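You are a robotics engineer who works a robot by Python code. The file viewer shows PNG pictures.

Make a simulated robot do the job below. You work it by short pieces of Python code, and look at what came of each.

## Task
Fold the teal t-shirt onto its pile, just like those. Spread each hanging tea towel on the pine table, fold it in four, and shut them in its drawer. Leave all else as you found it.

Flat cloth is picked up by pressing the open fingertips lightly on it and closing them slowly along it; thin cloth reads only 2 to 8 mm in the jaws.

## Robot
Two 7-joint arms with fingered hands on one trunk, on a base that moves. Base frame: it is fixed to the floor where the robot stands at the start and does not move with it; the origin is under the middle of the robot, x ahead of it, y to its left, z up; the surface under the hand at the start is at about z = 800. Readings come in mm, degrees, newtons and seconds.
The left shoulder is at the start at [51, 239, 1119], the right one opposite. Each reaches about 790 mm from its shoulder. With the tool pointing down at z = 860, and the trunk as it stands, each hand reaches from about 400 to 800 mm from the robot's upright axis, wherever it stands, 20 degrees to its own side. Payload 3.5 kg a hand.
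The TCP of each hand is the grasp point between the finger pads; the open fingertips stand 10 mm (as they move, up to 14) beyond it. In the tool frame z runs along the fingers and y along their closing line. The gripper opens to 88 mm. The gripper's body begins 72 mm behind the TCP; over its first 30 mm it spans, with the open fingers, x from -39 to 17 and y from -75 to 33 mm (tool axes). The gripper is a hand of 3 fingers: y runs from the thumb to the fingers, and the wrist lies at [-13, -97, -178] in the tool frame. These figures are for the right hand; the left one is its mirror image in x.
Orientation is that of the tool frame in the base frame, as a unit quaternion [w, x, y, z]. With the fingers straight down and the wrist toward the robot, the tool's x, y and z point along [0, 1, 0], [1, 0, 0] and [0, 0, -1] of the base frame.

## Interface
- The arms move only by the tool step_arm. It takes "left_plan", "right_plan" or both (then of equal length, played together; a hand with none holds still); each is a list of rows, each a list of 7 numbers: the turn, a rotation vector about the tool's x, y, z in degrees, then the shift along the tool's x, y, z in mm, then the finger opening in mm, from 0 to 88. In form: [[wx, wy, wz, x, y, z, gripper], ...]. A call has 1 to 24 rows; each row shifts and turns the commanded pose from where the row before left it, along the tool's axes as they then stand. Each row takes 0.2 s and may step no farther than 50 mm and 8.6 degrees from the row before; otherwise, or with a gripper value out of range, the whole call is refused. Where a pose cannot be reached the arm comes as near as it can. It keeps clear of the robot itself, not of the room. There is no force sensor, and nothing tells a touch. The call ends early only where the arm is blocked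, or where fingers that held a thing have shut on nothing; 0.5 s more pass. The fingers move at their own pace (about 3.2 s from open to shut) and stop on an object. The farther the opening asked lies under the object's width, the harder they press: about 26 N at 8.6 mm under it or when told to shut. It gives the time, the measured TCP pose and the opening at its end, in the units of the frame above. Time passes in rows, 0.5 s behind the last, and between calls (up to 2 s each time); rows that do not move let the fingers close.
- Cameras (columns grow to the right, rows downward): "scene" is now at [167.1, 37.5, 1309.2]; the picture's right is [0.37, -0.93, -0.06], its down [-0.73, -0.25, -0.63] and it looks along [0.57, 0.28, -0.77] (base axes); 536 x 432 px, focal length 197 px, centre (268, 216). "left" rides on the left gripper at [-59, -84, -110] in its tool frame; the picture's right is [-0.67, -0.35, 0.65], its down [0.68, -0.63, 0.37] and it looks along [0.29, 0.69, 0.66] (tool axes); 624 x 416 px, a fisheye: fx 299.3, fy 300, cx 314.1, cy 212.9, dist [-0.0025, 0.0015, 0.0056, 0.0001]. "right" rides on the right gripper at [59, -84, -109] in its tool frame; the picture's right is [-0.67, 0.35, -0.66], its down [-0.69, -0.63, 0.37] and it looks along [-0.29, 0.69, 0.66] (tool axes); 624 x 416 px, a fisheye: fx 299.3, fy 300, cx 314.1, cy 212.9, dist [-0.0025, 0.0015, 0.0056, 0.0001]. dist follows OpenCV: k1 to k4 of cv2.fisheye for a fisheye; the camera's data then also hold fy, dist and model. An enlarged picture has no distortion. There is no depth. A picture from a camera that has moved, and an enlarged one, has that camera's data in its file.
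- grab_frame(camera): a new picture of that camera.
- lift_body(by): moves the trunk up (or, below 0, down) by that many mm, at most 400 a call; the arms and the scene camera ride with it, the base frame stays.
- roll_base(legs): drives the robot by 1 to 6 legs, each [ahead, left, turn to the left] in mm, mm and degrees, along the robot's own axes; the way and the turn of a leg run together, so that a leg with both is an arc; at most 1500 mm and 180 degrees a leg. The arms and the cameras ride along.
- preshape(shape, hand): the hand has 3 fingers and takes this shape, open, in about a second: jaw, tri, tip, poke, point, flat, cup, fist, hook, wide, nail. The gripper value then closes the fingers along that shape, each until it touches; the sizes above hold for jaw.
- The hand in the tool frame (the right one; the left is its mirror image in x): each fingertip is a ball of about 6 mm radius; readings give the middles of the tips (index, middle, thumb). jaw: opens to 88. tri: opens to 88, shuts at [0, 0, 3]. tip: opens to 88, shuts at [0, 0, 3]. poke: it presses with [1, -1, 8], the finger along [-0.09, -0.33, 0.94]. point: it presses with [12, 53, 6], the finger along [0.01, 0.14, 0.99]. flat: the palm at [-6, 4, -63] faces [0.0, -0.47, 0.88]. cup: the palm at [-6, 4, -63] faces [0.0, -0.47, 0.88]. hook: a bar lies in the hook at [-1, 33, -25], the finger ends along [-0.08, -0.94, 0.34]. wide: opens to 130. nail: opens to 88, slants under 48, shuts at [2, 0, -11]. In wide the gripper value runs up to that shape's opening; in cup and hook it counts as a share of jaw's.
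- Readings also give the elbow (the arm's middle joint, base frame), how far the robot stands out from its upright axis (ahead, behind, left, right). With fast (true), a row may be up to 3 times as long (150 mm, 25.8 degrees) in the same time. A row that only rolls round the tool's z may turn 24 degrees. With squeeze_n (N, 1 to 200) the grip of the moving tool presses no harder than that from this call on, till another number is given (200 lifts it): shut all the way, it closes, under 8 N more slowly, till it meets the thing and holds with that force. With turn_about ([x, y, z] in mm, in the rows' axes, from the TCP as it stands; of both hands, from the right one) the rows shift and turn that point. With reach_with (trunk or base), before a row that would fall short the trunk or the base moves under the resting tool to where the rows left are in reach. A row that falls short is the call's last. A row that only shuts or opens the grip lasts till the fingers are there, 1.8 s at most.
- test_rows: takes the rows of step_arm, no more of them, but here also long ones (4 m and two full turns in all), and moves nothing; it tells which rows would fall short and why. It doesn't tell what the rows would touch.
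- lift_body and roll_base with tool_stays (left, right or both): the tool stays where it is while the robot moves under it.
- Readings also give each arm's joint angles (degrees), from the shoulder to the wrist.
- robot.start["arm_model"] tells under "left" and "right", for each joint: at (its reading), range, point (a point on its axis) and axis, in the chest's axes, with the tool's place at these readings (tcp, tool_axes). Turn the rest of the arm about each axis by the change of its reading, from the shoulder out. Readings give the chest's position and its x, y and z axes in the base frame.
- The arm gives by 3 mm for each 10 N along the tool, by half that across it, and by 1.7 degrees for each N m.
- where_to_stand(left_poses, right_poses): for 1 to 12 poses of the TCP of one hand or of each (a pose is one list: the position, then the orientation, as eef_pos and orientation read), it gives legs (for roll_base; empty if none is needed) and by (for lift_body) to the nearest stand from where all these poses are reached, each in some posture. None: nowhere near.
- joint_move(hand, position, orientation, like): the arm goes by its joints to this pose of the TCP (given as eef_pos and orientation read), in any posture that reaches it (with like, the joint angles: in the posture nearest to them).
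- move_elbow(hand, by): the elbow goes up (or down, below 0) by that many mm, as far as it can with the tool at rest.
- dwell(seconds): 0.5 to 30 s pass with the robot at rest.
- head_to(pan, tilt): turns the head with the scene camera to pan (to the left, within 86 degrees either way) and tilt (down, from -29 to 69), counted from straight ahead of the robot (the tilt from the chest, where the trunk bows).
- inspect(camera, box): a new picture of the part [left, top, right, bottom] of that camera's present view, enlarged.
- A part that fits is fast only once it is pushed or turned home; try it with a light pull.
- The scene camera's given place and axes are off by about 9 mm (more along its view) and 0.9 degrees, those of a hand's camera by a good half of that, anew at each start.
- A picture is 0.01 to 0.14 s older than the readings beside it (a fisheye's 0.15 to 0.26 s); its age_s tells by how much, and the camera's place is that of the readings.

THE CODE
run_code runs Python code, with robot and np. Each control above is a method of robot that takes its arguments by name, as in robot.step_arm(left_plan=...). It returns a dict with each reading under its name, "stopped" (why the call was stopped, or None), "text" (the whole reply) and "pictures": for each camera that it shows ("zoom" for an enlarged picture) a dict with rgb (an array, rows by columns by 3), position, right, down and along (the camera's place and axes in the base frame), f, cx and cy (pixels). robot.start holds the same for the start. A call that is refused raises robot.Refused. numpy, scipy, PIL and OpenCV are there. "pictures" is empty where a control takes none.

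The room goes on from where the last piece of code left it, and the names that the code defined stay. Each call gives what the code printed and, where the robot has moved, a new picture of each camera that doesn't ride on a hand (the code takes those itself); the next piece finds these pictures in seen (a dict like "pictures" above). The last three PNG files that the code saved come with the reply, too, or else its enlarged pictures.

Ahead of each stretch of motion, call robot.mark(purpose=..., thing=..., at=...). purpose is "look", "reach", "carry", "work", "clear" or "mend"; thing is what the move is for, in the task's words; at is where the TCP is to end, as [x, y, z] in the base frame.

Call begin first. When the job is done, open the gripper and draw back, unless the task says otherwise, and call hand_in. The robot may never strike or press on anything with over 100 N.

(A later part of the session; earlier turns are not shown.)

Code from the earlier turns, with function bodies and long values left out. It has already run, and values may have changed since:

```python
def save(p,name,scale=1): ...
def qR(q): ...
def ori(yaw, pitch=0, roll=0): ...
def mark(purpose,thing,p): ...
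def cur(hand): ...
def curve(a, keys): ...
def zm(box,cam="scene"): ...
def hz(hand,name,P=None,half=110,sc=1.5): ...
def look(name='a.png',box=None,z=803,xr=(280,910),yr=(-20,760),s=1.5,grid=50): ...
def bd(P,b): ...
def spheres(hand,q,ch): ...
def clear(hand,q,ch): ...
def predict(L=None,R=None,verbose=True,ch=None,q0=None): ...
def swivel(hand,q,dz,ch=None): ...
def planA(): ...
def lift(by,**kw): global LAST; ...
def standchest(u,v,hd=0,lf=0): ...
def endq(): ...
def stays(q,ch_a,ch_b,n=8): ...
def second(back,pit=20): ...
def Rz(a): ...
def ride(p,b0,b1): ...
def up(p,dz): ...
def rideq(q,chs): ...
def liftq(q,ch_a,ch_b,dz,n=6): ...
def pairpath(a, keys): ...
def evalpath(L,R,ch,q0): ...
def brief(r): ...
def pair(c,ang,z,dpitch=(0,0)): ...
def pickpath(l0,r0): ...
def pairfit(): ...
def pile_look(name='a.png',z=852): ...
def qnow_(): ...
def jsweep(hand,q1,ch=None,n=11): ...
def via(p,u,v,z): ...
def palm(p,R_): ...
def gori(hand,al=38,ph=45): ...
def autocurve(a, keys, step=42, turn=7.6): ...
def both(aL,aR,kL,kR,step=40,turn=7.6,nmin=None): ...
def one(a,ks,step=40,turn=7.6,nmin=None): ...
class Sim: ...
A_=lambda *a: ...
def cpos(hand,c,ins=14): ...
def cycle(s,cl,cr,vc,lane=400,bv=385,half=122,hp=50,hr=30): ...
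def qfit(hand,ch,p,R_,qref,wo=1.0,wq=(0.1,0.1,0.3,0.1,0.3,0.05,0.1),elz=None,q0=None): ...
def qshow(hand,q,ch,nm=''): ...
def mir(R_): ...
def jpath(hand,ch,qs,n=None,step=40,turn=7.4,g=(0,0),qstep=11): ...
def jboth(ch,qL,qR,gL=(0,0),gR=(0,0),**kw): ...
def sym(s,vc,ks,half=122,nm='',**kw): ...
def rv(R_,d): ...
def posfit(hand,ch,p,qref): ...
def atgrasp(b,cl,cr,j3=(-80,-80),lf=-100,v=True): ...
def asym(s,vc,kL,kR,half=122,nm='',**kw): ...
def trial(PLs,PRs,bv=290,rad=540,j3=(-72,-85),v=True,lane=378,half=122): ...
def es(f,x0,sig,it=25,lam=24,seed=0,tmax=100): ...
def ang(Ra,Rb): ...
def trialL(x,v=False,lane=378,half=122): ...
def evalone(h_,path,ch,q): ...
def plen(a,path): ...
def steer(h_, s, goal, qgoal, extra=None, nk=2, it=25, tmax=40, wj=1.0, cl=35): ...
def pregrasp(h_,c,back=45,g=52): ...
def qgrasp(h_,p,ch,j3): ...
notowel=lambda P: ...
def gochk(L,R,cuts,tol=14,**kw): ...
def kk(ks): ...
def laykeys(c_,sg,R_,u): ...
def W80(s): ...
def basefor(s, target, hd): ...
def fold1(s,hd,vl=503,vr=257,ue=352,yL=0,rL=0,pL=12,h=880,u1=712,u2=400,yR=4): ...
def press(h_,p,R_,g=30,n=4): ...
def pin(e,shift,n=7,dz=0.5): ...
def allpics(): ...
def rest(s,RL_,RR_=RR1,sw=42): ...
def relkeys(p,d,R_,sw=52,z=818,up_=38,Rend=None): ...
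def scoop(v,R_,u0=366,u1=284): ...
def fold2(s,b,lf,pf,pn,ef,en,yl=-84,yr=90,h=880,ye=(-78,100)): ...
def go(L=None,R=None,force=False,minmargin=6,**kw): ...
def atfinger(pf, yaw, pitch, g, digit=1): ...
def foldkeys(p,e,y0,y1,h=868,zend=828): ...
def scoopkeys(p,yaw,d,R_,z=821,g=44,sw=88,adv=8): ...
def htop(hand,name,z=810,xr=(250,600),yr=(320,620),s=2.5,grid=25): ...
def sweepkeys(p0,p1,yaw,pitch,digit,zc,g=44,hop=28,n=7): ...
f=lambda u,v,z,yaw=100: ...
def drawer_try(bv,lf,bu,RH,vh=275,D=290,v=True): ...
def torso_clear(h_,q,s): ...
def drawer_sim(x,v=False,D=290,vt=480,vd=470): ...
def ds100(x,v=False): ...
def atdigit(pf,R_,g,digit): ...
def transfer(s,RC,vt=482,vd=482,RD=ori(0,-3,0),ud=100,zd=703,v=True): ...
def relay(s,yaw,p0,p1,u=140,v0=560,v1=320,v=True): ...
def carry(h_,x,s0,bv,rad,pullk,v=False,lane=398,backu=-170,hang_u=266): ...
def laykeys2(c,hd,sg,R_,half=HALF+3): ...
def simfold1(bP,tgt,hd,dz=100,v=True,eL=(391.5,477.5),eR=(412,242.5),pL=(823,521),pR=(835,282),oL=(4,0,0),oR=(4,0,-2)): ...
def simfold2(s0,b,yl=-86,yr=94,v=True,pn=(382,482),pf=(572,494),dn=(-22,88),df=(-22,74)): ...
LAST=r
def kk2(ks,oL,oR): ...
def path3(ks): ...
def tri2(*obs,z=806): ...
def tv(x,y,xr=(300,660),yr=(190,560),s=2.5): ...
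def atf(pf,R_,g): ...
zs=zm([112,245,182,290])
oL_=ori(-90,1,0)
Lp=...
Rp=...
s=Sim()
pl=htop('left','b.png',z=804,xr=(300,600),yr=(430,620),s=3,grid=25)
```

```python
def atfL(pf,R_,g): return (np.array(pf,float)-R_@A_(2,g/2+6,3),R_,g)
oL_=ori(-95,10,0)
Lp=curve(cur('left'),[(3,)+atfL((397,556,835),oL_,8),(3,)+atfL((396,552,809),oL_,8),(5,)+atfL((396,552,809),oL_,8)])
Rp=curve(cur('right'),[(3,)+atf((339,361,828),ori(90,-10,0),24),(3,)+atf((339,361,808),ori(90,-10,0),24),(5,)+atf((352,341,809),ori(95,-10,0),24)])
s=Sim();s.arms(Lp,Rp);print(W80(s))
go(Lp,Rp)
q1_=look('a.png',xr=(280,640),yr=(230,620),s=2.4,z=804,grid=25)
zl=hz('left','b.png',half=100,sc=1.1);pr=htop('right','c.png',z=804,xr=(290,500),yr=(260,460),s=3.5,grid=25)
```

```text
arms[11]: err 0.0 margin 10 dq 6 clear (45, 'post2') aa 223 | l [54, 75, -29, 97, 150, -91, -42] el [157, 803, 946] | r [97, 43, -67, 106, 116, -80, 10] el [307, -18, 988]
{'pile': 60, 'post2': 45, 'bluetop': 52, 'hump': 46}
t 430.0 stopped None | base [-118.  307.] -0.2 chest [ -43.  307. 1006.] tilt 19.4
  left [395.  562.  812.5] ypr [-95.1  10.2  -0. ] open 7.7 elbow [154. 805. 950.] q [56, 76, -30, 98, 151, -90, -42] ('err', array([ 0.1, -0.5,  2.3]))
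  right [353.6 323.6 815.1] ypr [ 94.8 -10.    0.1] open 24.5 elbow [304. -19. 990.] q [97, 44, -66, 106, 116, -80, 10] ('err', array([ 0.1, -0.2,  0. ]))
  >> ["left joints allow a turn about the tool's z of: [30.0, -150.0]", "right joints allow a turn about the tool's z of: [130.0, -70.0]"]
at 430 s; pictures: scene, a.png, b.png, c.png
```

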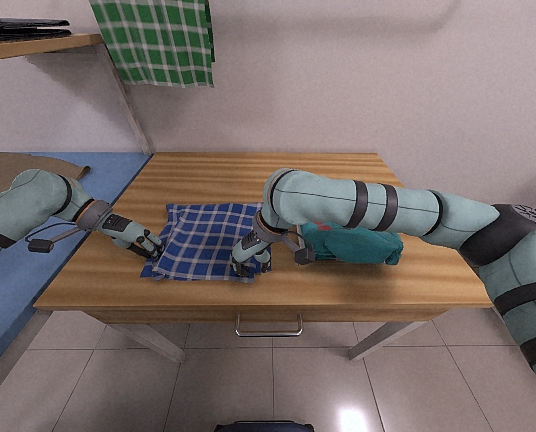

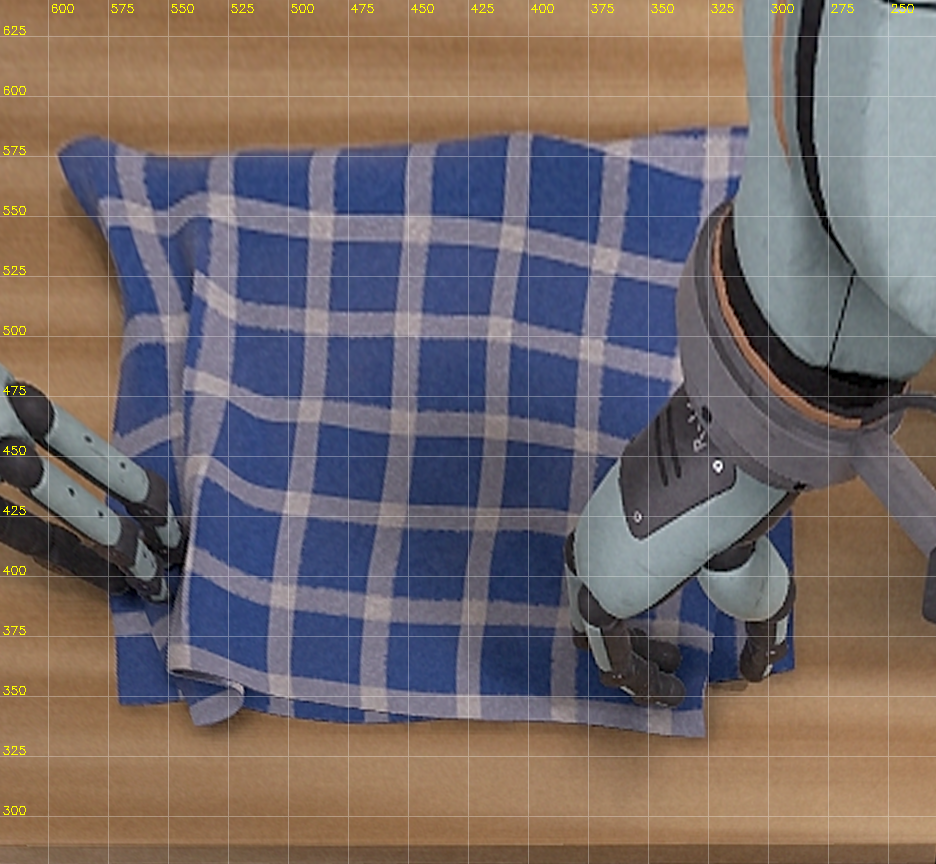

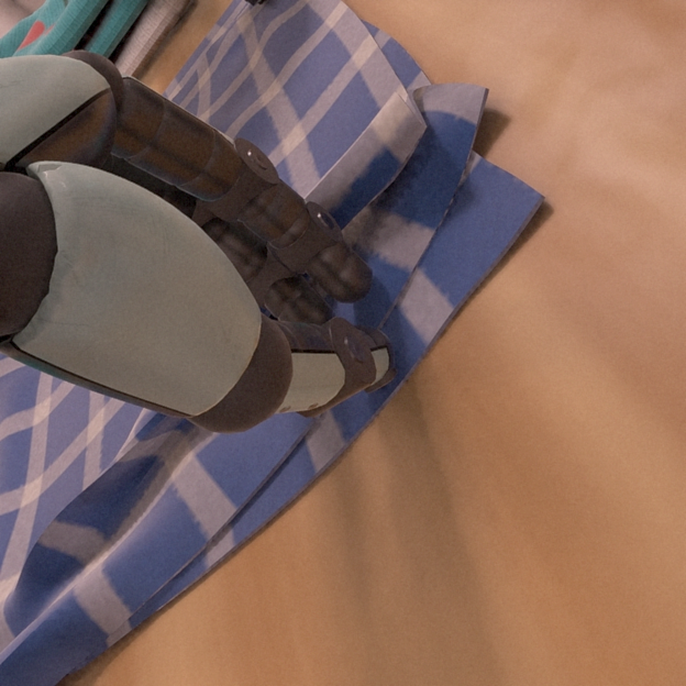

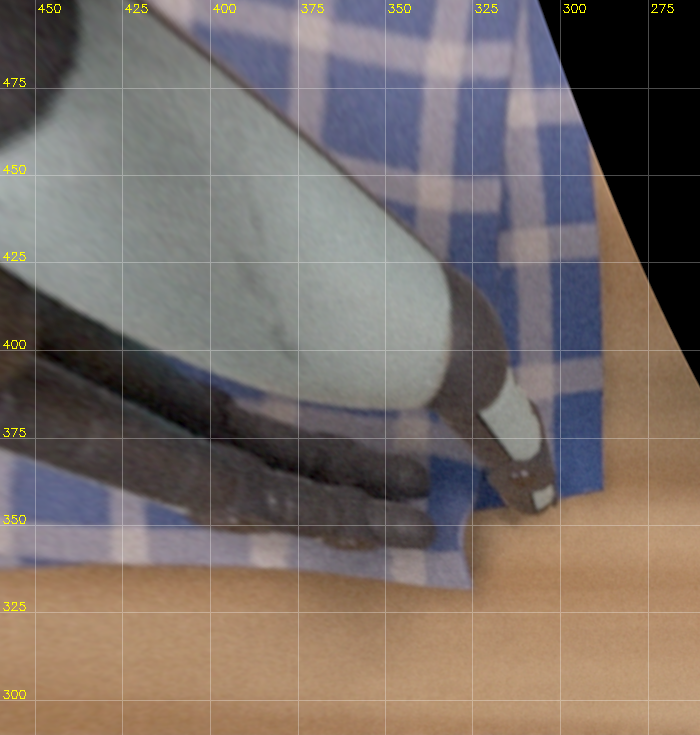

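```python
oL_=ori(-95,2,0)
Lp=curve(cur('left'),[(2,)+atfL((396,552,808.6),oL_,8),(7,)+atfL((396,552,808.6),oL_,8)])
Rp=curve(cur('right'),[(2,)+atf((352,341,807.7),ori(95,-10,0),24),(7,)+atf((376,313,808.3),ori(100,-10,0),24)])
go(Lp,Rp)
q1_=look('a.png',xr=(280,640),yr=(230,620),s=2.4,z=804,grid=25)
zl=hz('left','b.png',half=100,sc=1.1);pr=htop('right','c.png',z=804,xr=(290,500),yr=(260,460),s=3.5,grid=25)
```

```text
t 432.3 stopped None | base [-118.  307.] -0.2 chest [ -42.  307. 1006.] tilt 19.4
  left [395.1 562.2 811.7] ypr [-95.1   1.9   0.2] open 9.1 elbow [162. 802. 962.] q [60, 77, -34, 101, 145, -91, -35] ('err', array([ 0.2, -0. ,  0.5]))
  right [379.2 296.  814.7] ypr [99.8 -9.7  0. ] open 25.2 elbow [298. -36. 985.] q [95, 46, -64, 102, 122, -84, -2] ('err', array([ 0.2, -0. ,  0.3]))
  >> ["left joints allow a turn about the tool's z of: [30.0, -140.0]", "right joints allow a turn about the tool's z of: [150.0, -60.0]"]
at 432 s; pictures: scene, a.png, b.png, c.png
```

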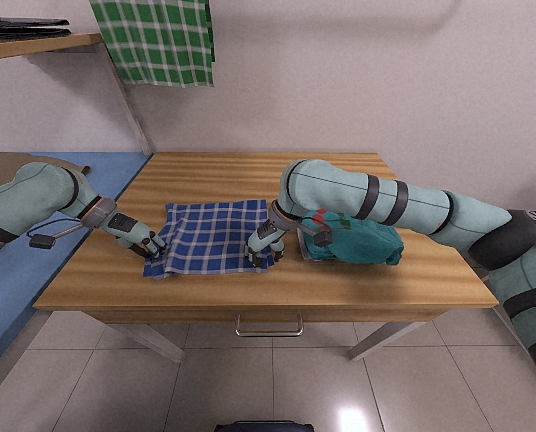

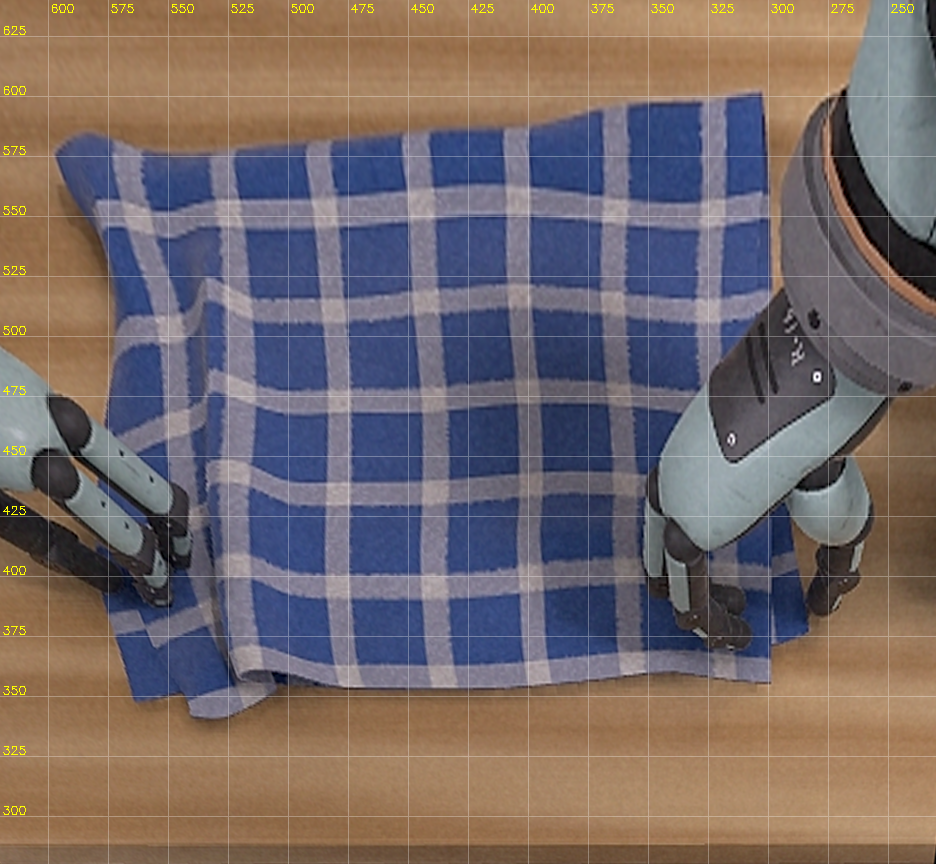

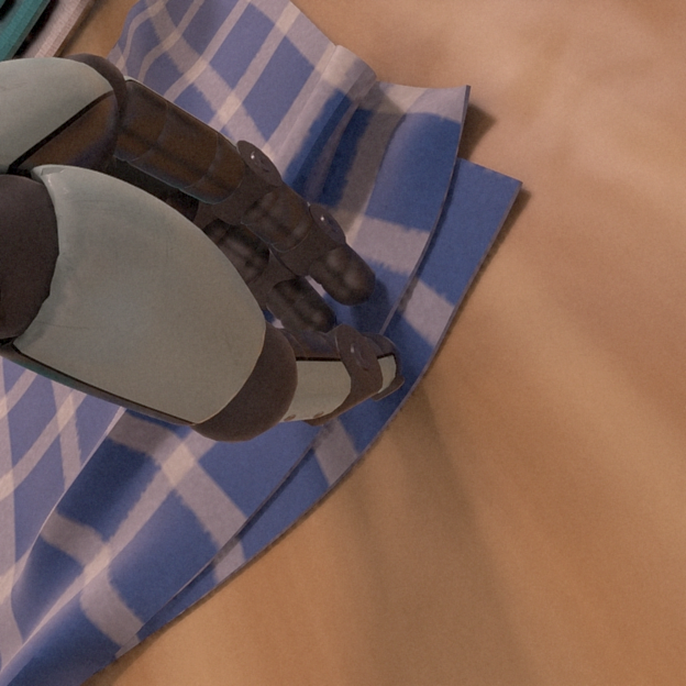

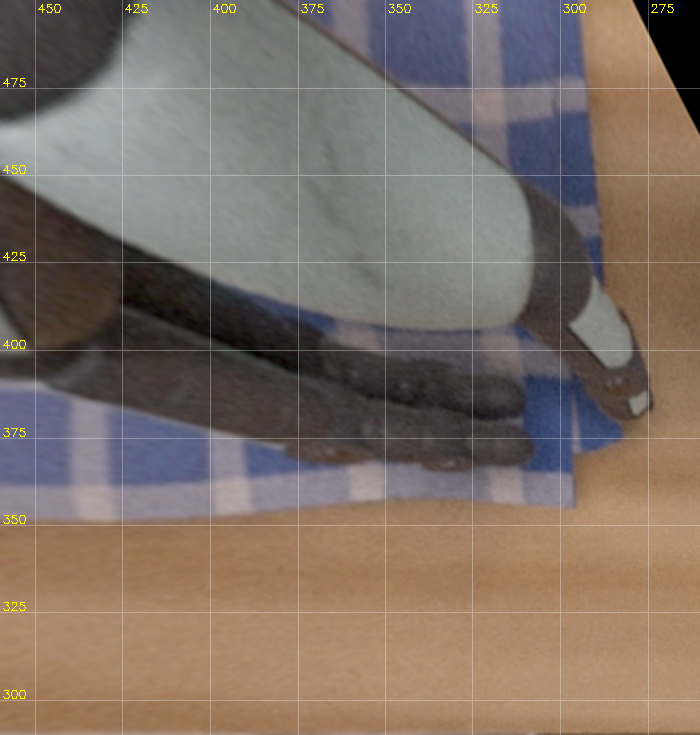

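```python
oL_=ori(-95,-2,0)
Lp=curve(cur('left'),[(3,)+atfL((396,552,808.6),oL_,8),(6,)+atfL((394,578,808.6),oL_,8)])
Rp=curve(cur('right'),[(3,)+atf((384,307,808.3),ori(101,-10,0),24),(6,)+atf((384,307,807.8),ori(101,-10,0),24)])
s=Sim();s.arms(Lp,Rp);print(W80(s))
go(Lp,Rp)
q1_=look('a.png',xr=(280,640),yr=(230,620),s=2.4,z=804,grid=25)
zl=hz('left','b.png',half=100,sc=1.1);pr=htop('right','c.png',z=804,xr=(290,500),yr=(260,460),s=3.5,grid=25)
```

```text
arms[9]: err 0.0 margin 19 dq 2 clear (33, 'pile') aa 251 | l [59, 80, -34, 100, 145, -94, -36] el [158, 807, 973] | r [95, 45, -64, 99, 123, -85, -5] el [301, -35, 982]
{'pile': 33, 'post2': 46, 'hump': 47}
t 434.7 stopped None | base [-118.  307.] -0.2 chest [ -43.  307. 1006.] tilt 19.4
  left [392.4 588.1 812.3] ypr [-95.1  -1.9   0.3] open 8.4 elbow [154. 808. 973.] q [60, 80, -34, 101, 145, -94, -36] ('err', array([-0.5,  0. ,  0.4]))
  right [387.2 290.3 814.9] ypr [100.8 -10.2   0.2] open 23.3 elbow [298. -36. 985.] q [95, 46, -64, 100, 124, -85, -4] ('err', array([-0.1,  0.2,  1. ]))
  >> ["left joints allow a turn about the tool's z of: [30.0, -140.0]", "right joints allow a turn about the tool's z of: [150.0, -60.0]"]
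at 435 s; pictures: scene, a.png, b.png, c.png
```

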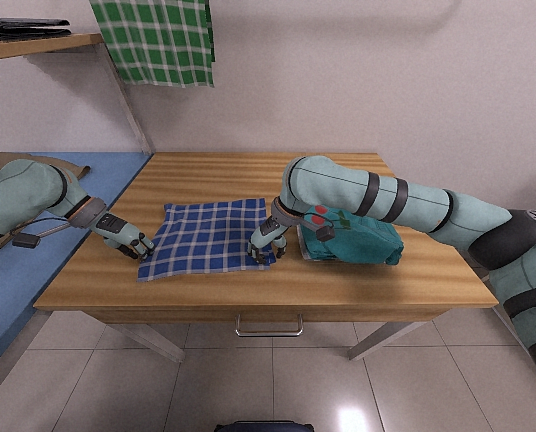

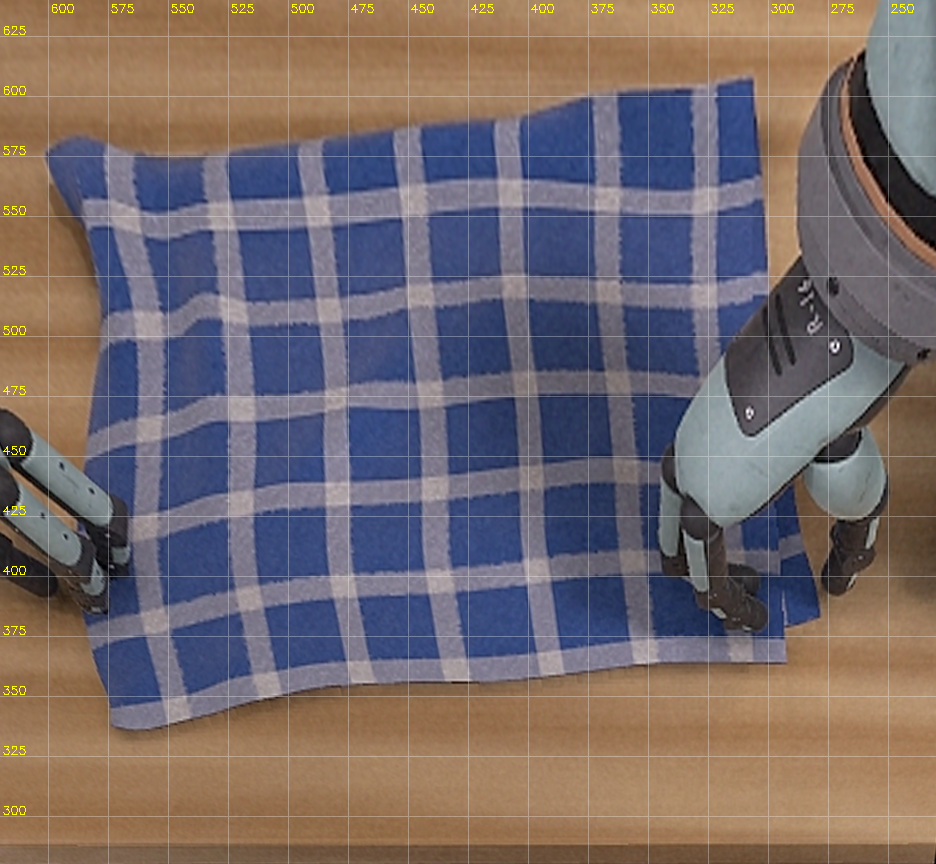

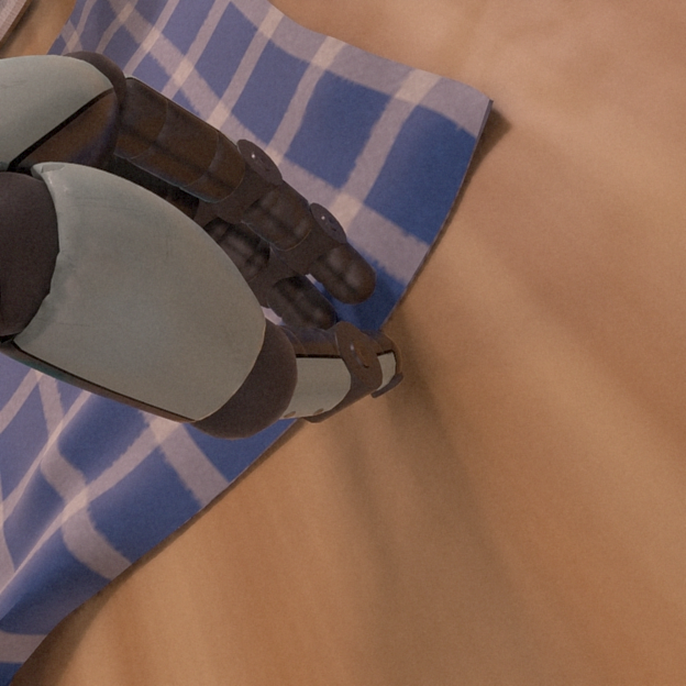

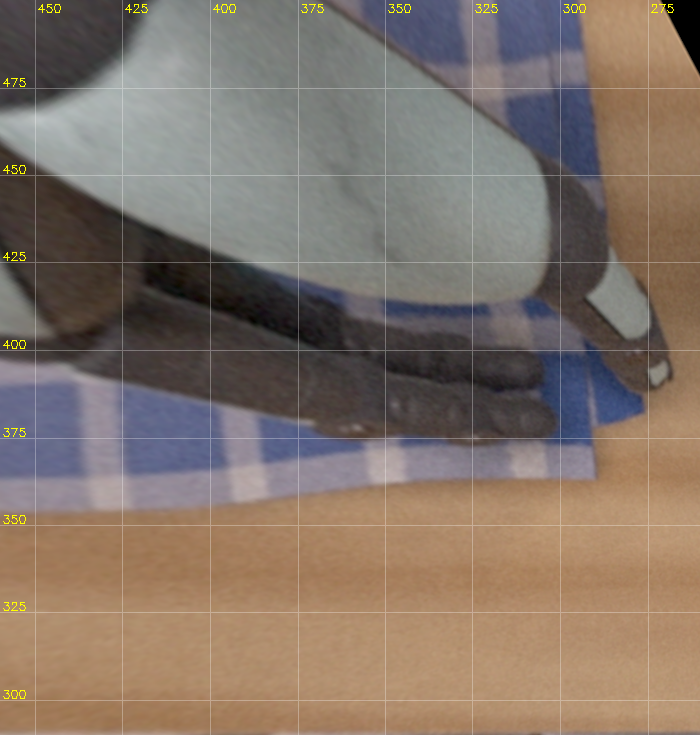

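```python
def att(pt,R_,g): return (np.array(pt,float)-R_@A_(0,-(g/2+6),3),R_,g)
oL_=ori(-85,-2,0);oR_=ori(96,2,0)
Lp=curve(cur('left'),[(2,A_(396,586,850),ori(-94,-1,0),14),(6,A_(545,375,868),ori(-86,-2,0),36),(3,)+atf((562,300,826),oL_,38)])
Rp=curve(cur('right'),[(2,A_(387,291,828),ori(100,-7,0),26),(9,)+att((397,285,822),oR_,34)])
s=Sim();s.arms(Lp,Rp);print(W80(s))
mark('reach','blue tea towel: right edge',Rp[-1][0])
go(Lp,Rp)
pl=htop('left','a.png',z=804,xr=(500,630),yr=(260,390),s=5.5,grid=10)
pr=htop('right','b.png',z=803,xr=(340,470),yr=(250,380),s=5.5,grid=10)
q1_=look('c.png',xr=(280,640),yr=(230,620),s=2.4,z=804,grid=25)
```

```text
arms[11]: err 0.0 margin 15 dq 10 clear (33, 'pile') aa 96 | l [97, 30, -50, 49, 123, -91, -23] el [320, 562, 974] | r [89, 47, -58, 100, 121, -76, -8] el [292, -49, 960]
{'pile': 33, 'post2': 46, 'hump': 38}
Traceback (most recent call last):
  File "code246", line 7, in <module>
    go(Lp,Rp)
    ~~^^^^^^^
  File "code138", line 9, in go
    return _go(L,R,**kw)
  File "code16", line 39, in go
    assert kw.get('fast') or (np.linalg.norm(rw[:,3:6],axis=1).max()<=50 and np.linalg.norm(rw[:,:3],axis=1).max()<=8.6),('step too long',hd)
           ^^^^^^^^^^^^^^^^^^^^^^^^^^^^^^^^^^^^^^^^^^^^^^^^^^^^^^^^^^^^^^^^^^^^^^^^^^^^^^^^^^^^^^^^^^^^^^^^^^^^^^^^^^^^^
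AssertionError: ('step too long', 'left')
at 435 s; pictures: scene
```

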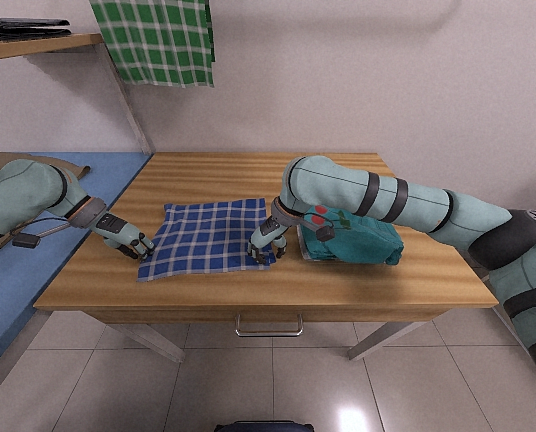

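```python
Lp=curve(cur('left'),[(2,A_(398,584,850),ori(-94,-1,0),14),(8,A_(540,385,868),ori(-86,-2,0),36),(3,)+atf((562,300,826),oL_,38)])
Rp=curve(cur('right'),[(2,A_(387,291,828),ori(100,-7,0),26),(11,)+att((397,285,822),oR_,34)])
go(Lp,Rp)
pl=htop('left','a.png',z=804,xr=(500,630),yr=(260,390),s=5.5,grid=10)
pr=htop('right','b.png',z=803,xr=(340,470),yr=(250,380),s=5.5,grid=10)
q1_=look('c.png',xr=(280,640),yr=(230,620),s=2.4,z=804,grid=25)
```

```text
t 438.4 stopped None | base [-118.  307.] -0.2 chest [ -41.  306. 1006.] tilt 19.5
  left [560.3 324.3 830.3] ypr [-85.   -2.1   0.1] open 37.0 elbow [316. 563. 974.] q [97, 30, -50, 50, 122, -92, -22] ('err', array([ 0.4, -0.4,  0.4]))
  right [394.7 306.6 825.6] ypr [96.1  2.   0. ] open 31.0 elbow [289. -50. 962.] q [89, 47, -58, 101, 121, -76, -8] ('err', array([ 0.1, -1.2, -0.2]))
  >> ["left joints allow a turn about the tool's z of: [10.0, -110.0]", "right joints allow a turn about the tool's z of: [160.0, -60.0]"]
at 438 s; pictures: scene, a.png, b.png, c.png
```

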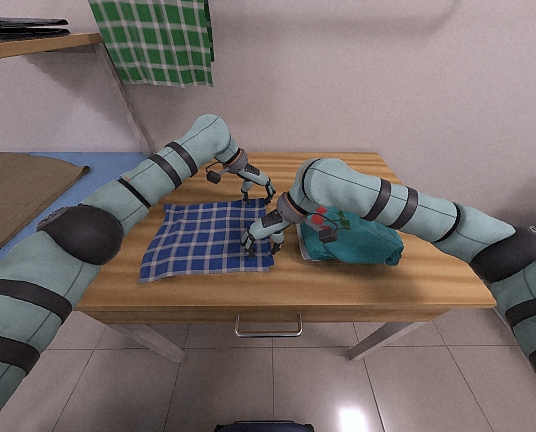

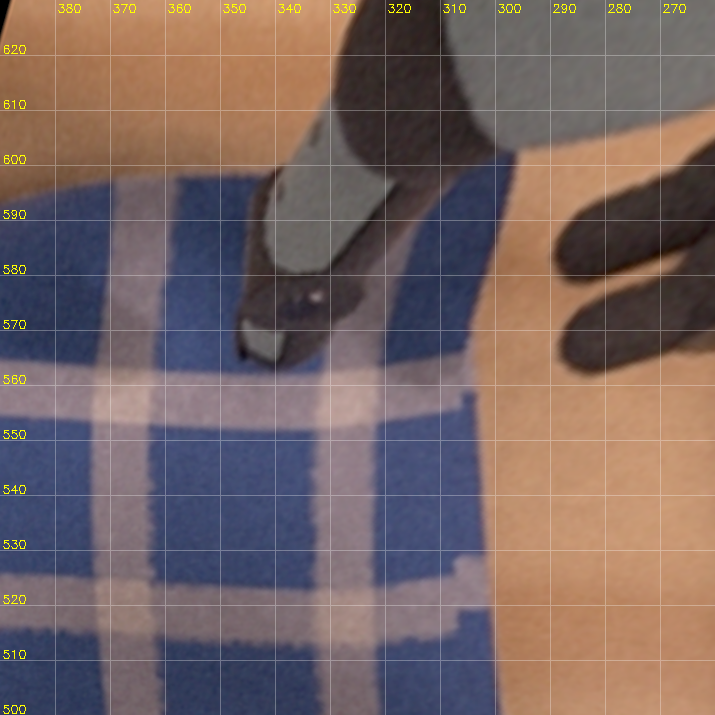

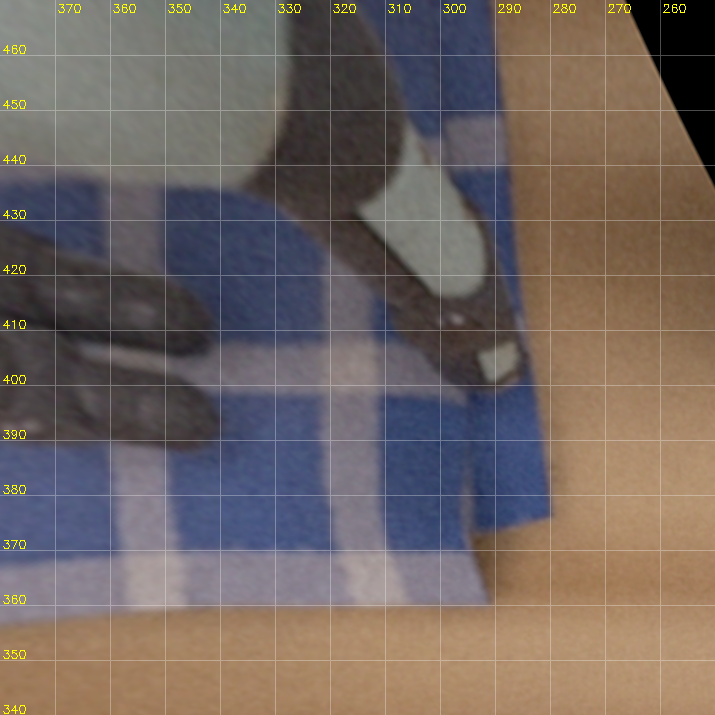

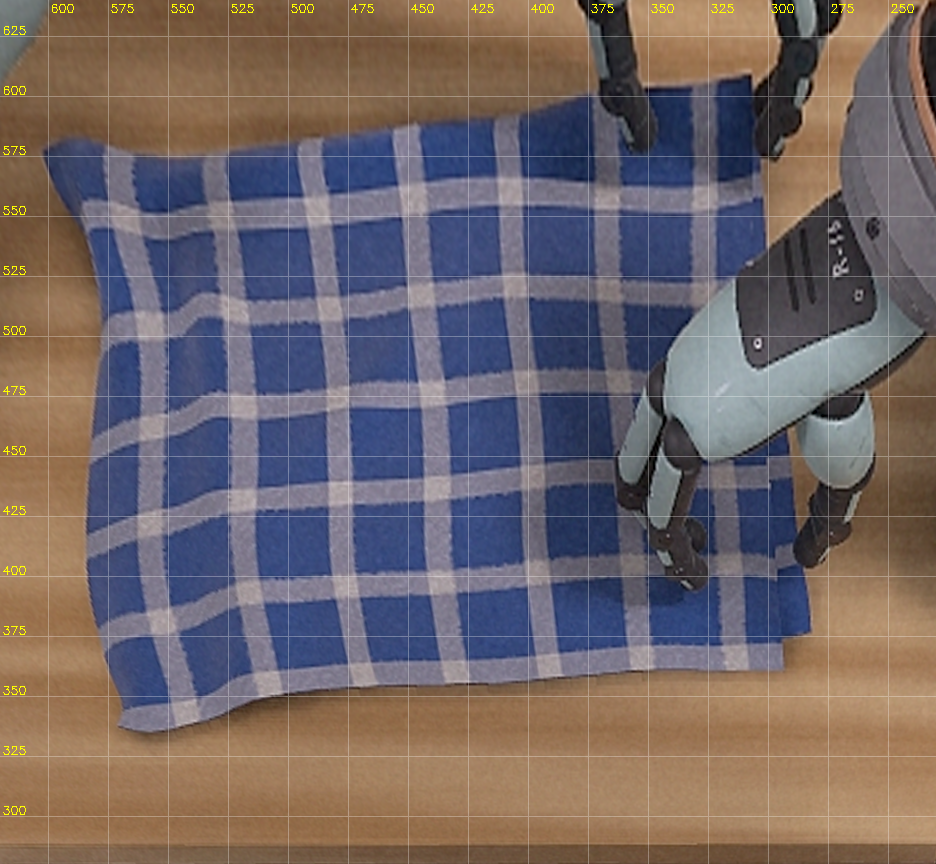

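```python
Lp=curve(cur('left'),[(3,)+atf((550,303,807),oL_,38)]);Rp=curve(cur('right'),[(3,)+att((394,288,806.8),oR_,36)])
print(Lp[-1][0],Rp[-1][0])
Lp+=pin(Lp[-1],-14,n=9,dz=0.3);Rp+=pin(Rp[-1],14,n=9,dz=0.3);Lp+=[Lp[-1]];Rp+=[Rp[-1]]
go(Lp,Rp);print(LAST['left_fingertips'],LAST['right_fingertips'])
zL=hz('left','a.png',half=60,sc=1.1);zR=hz('right','b.png',half=60,sc=1.1);save(zm([225,235,300,285]),'c.png',1.5)
```

```text
[547.83155883 327.785396   810.8706599 ] [391.50378908 311.74986049 810.6357604 ]
t 441.6 stopped None | base [-118.  307.] -0.2 chest [ -42.  306. 1006.] tilt 19.5
  left [546.4 342.  811.9] ypr [-85.   -2.1   0.1] open 2.6 elbow [310. 593. 957.] q [92, 34, -50, 59, 121, -90, -20] ('err', array([-0.2,  0.3,  0.7]))
  right [390.9 325.2 811.3] ypr [96.1  2.   0. ] open 4.8 elbow [293. -36. 953.] q [89, 44, -59, 100, 118, -74, -7] ('err', array([ 0.9, -0.5,  0.4]))
  >> ["left joints allow a turn about the tool's z of: [20.0, -100.0]", "right joints allow a turn about the tool's z of: [150.0, -70.0]"]
[[-6.0, 6.6, 3.0], [9.8, 7.2, 2.8], [2.2, 0.2, -0.8]] [[3.1, 8.7, 4.1], [-9.6, 6.3, 2.2], [0.8, -2.2, 0.0]]
at 442 s; pictures: scene, a.png, b.png, c.png
```

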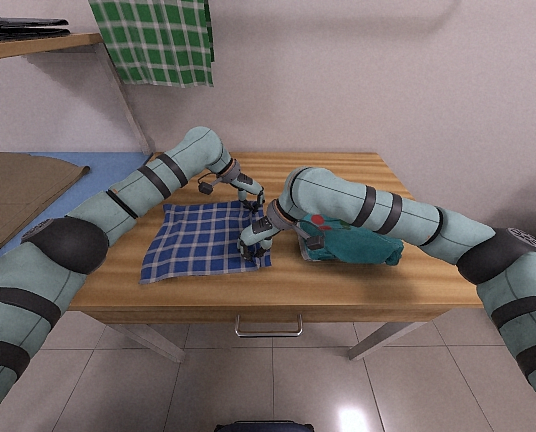

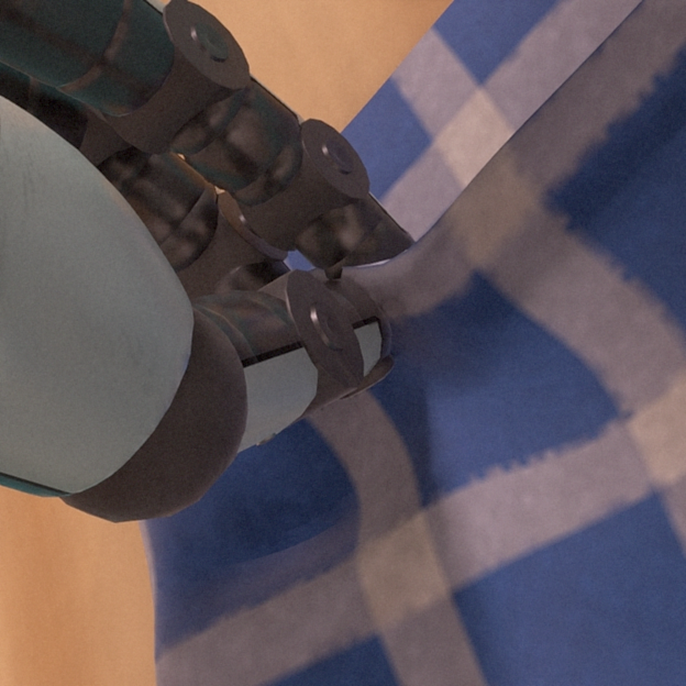

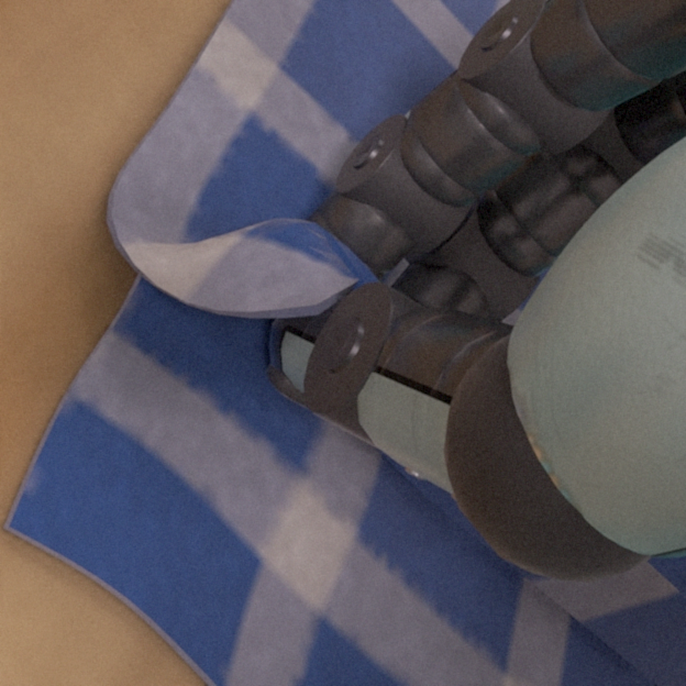

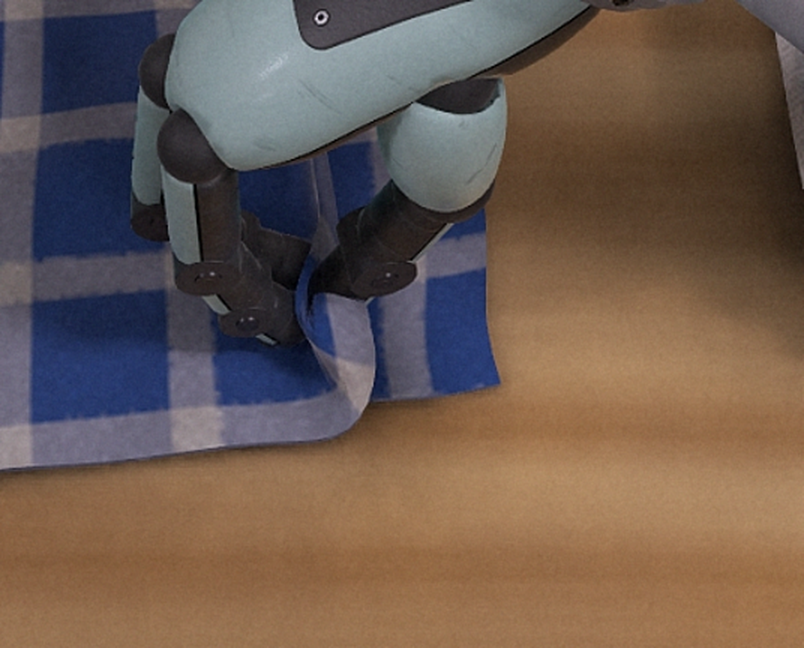

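```python
def hold(f,p,yaw,ks,p0,g0,z0):
    out=[]
    for n,pt,g,z in ks:
        for t in np.arange(1,n+1)/n: out.append(f(np.r_[p,z0+(z-z0)*t],ori(yaw,p0+(pt-p0)*t,0),g0+(g-g0)*t))
        p0,g0,z0=pt,g,z
    return out
# left: inner digit is the thumb; right: inner digits are the fingers
Lp=hold(att,(546,349),-85,[(2,6,2,810),(8,5,38,810)],-2,0,808.5)
Rp=hold(atf,(390.3,333),96,[(2,-6,2,810),(8,-5,40,810)],2,0,808.5)
print(Lp[0][0],Rp[0][0])
mark('mend','blue tea towel: right edge, bottom layer not caught',Rp[-1][0])
go(Lp,Rp)
pl=htop('left','a.png',z=802.5,xr=(500,630),yr=(260,390),s=5.5,grid=10)
pr=htop('right','b.png',z=802.5,xr=(340,470),yr=(250,380),s=5.5,grid=10);save(zm([225,235,300,285]),'c.png',1.5)
```

```text
[546.55704215 342.6329791  812.47501921] [390.96807715 326.64367055 812.47501921]
t 444.0 stopped None | base [-118.  307.] -0.2 chest [ -41.  306. 1006.] tilt 19.5
  left [547.8 324.4 816. ] ypr [-85.    5.1   0. ] open 36.7 elbow [308. 593. 944.] q [90, 33, -46, 59, 122, -86, -24] ('err', array([-0.3, -0.1,  0.8]))
  right [393.3 307.2 815.7] ypr [96.1 -5.2  0.1] open 37.0 elbow [297. -35. 976.] q [93, 45, -62, 100, 120, -80, -2] ('err', array([ 0.3, -0.3,  0.4]))
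  >> ["left joints allow a turn about the tool's z of: [20.0, -100.0]", "right joints allow a turn about the tool's z of: [150.0, -60.0]"]
at 444 s; pictures: scene, a.png, b.png, c.png
```

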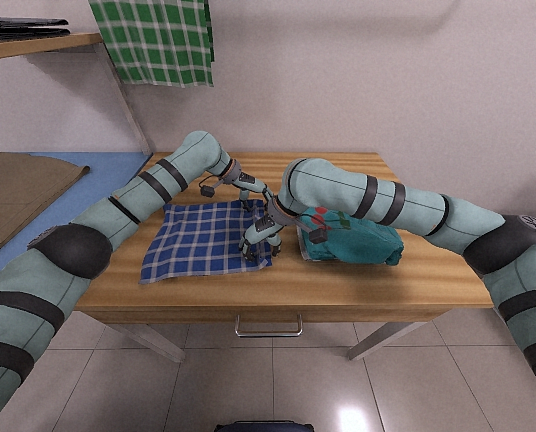

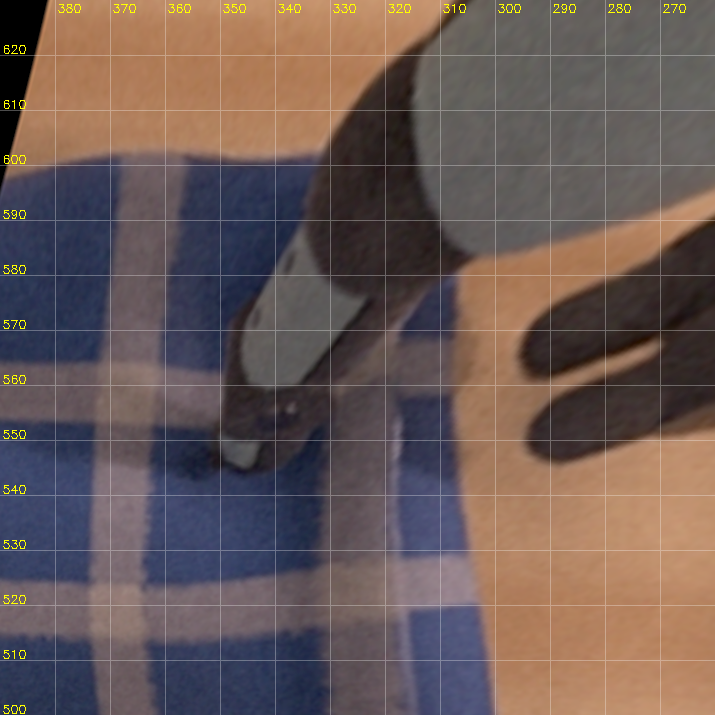

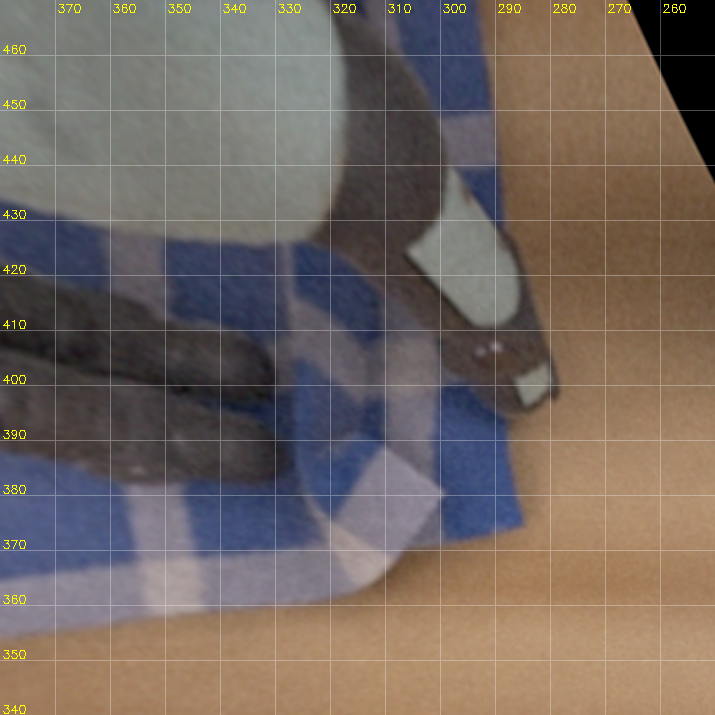

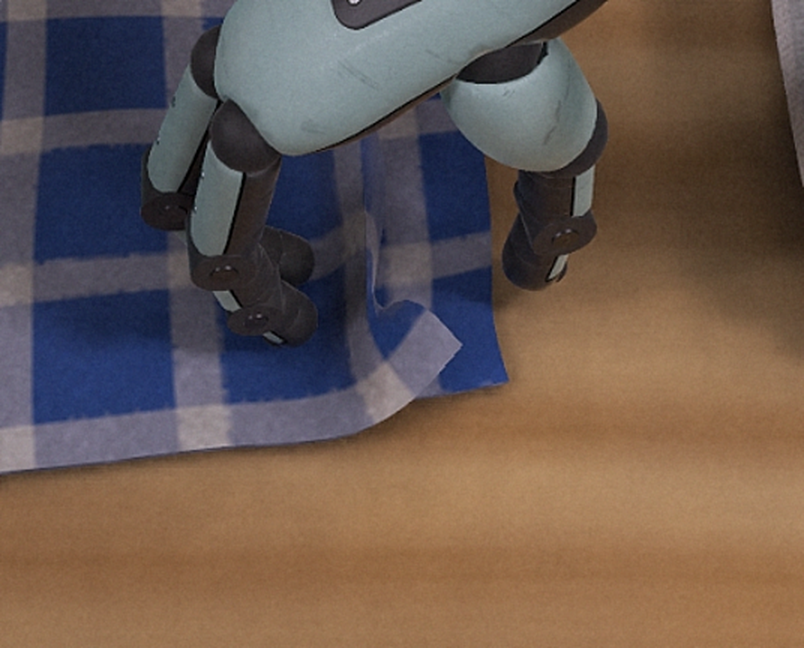

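```python
Lp=hold(att,(546,350),-85,[(2,-3.3,38,807),(1,-3.3,38,807),(11,-8,0,807),(1,-8,0,807)],5,38,810)
Rp=hold(atf,(390.3,333),96,[(2,3.3,39,807),(1,3.3,39,807),(11,8,0,807),(1,8,0,807)],-5,40,810)
Lp=hold(att,(546,350),-85,[(2,-3.3,38,807),(1,-3.3,38,807),(11,-4,0,806.5),(1,-4,0,806.5)],5,38,810)
Rp=hold(atf,(390.3,333),96,[(2,3.3,39,807),(1,3.3,39,807),(11,4,0,806.5),(1,4,0,806.5)],-5,40,810)
go(Lp[:9],Rp[:9]);print(LAST['left_fingertips'],LAST['right_fingertips'])
zL=hz('left','a.png',half=60,sc=1.1);zR=hz('right','b.png',half=60,sc=1.1);save(zm([225,235,300,285]),'c.png',1.5)
```

```text
t 446.3 stopped None | base [-118.  307.] -0.2 chest [ -42.  306. 1006.] tilt 19.4
  left [547.4 334.9 810.2] ypr [-85.   -3.5  -0.1] open 14.4 elbow [312. 582. 959.] q [94, 32, -50, 57, 120, -91, -19] ('err', array([ 0.1, -0.4,  1.4]))
  right [392.2 317.5 809.8] ypr [96.   3.8 -0.1] open 13.2 elbow [288. -46. 947.] q [87, 46, -58, 100, 118, -73, -9] ('err', array([ 0.3, -0.5,  1. ]))
  >> ["left joints allow a turn about the tool's z of: [20.0, -100.0]", "right joints allow a turn about the tool's z of: [160.0, -70.0]"]
[[-3.8, 10.7, 2.0], [8.9, 12.8, 2.0], [0.1, -9.8, 1.2]] [[4.3, 8.9, 1.7], [-9.3, 12.1, 2.5], [0.7, -8.6, 1.1]]
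at 446 s; pictures: scene, a.png, b.png, c.png
```

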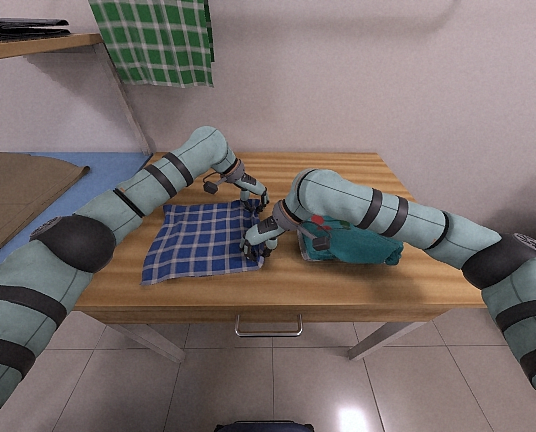

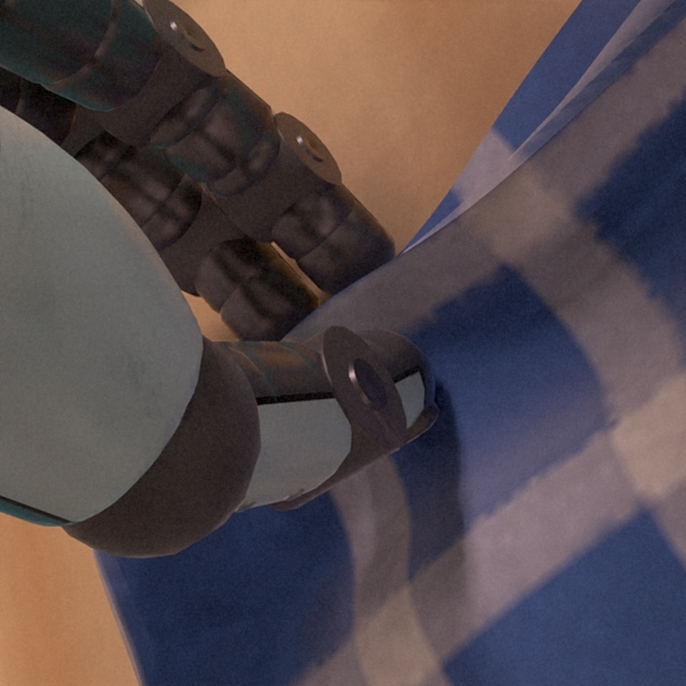

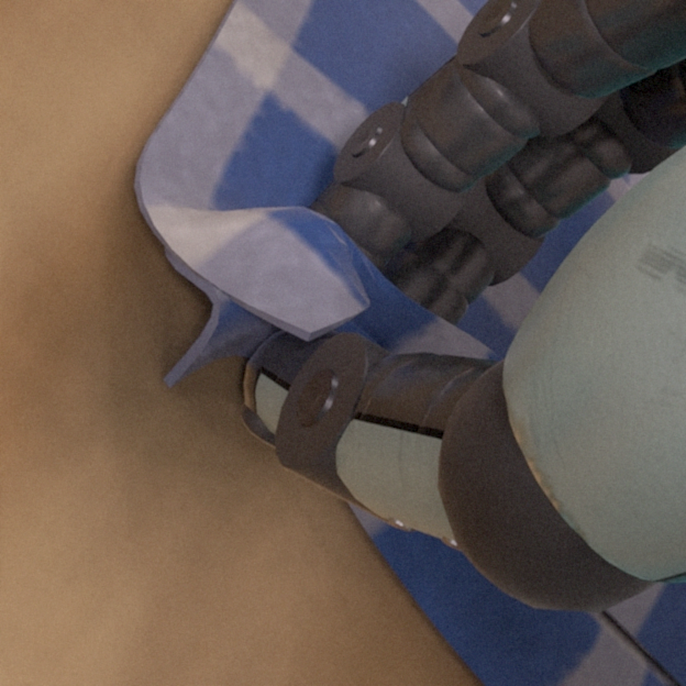

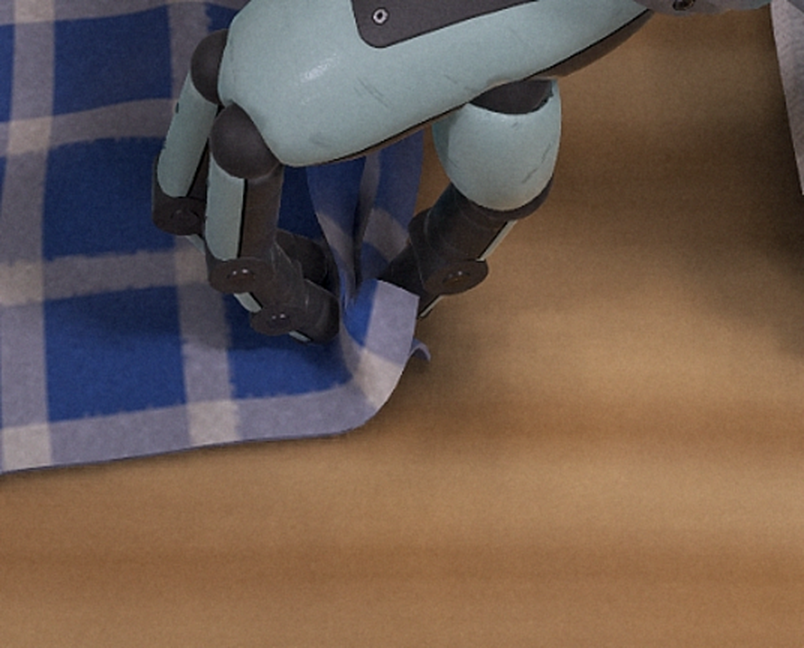

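```python
aL,aR=Lp[-1],Rp[-1]
go(Lp[10:]+[aL]+curve(aL,[(3,aL[0]+[-1,8,32],ori(-85,0,0),0)]),Rp[10:]+[aR]+curve(aR,[(3,aR[0]+[-1,8,32],ori(96,0,0),0)]));print(LAST['left_fingertips'],LAST['right_fingertips'])
zL=hz('left','a.png',half=90,sc=1.1);zR=hz('right','b.png',half=90,sc=1.1);q1_=look('c.png',xr=(280,640),yr=(230,620),s=2.4,z=804,grid=25)
```

```text
t 448.6 stopped None | base [-118.  307.] -0.2 chest [ -41.  306. 1006.] tilt 19.5
  left [545.1 352.  842.2] ypr [-85.  -0.   0.] open 5.5 elbow [309. 606. 970.] q [94, 37, -49, 61, 125, -91, -19] ('err', array([-0.4,  0.2,  1.1]))
  right [390.1 334.8 841.6] ypr [96. -0.  0.] open 4.3 elbow [301. -24. 978.] q [94, 43, -60, 99, 121, -77, -2] ('err', array([ 0.1, -0. ,  0.5]))
  >> ["left joints allow a turn about the tool's z of: [30.0, -100.0]", "right joints allow a turn about the tool's z of: [150.0, -60.0]"]
[[-4.8, 8.0, 2.0], [8.8, 5.9, 0.8], [-1.3, -0.9, 0.7]] [[5.0, 5.4, 2.1], [-9.0, 7.2, 1.8], [1.4, -5.8, 1.9]]
at 449 s; pictures: scene, a.png, b.png, c.png
```

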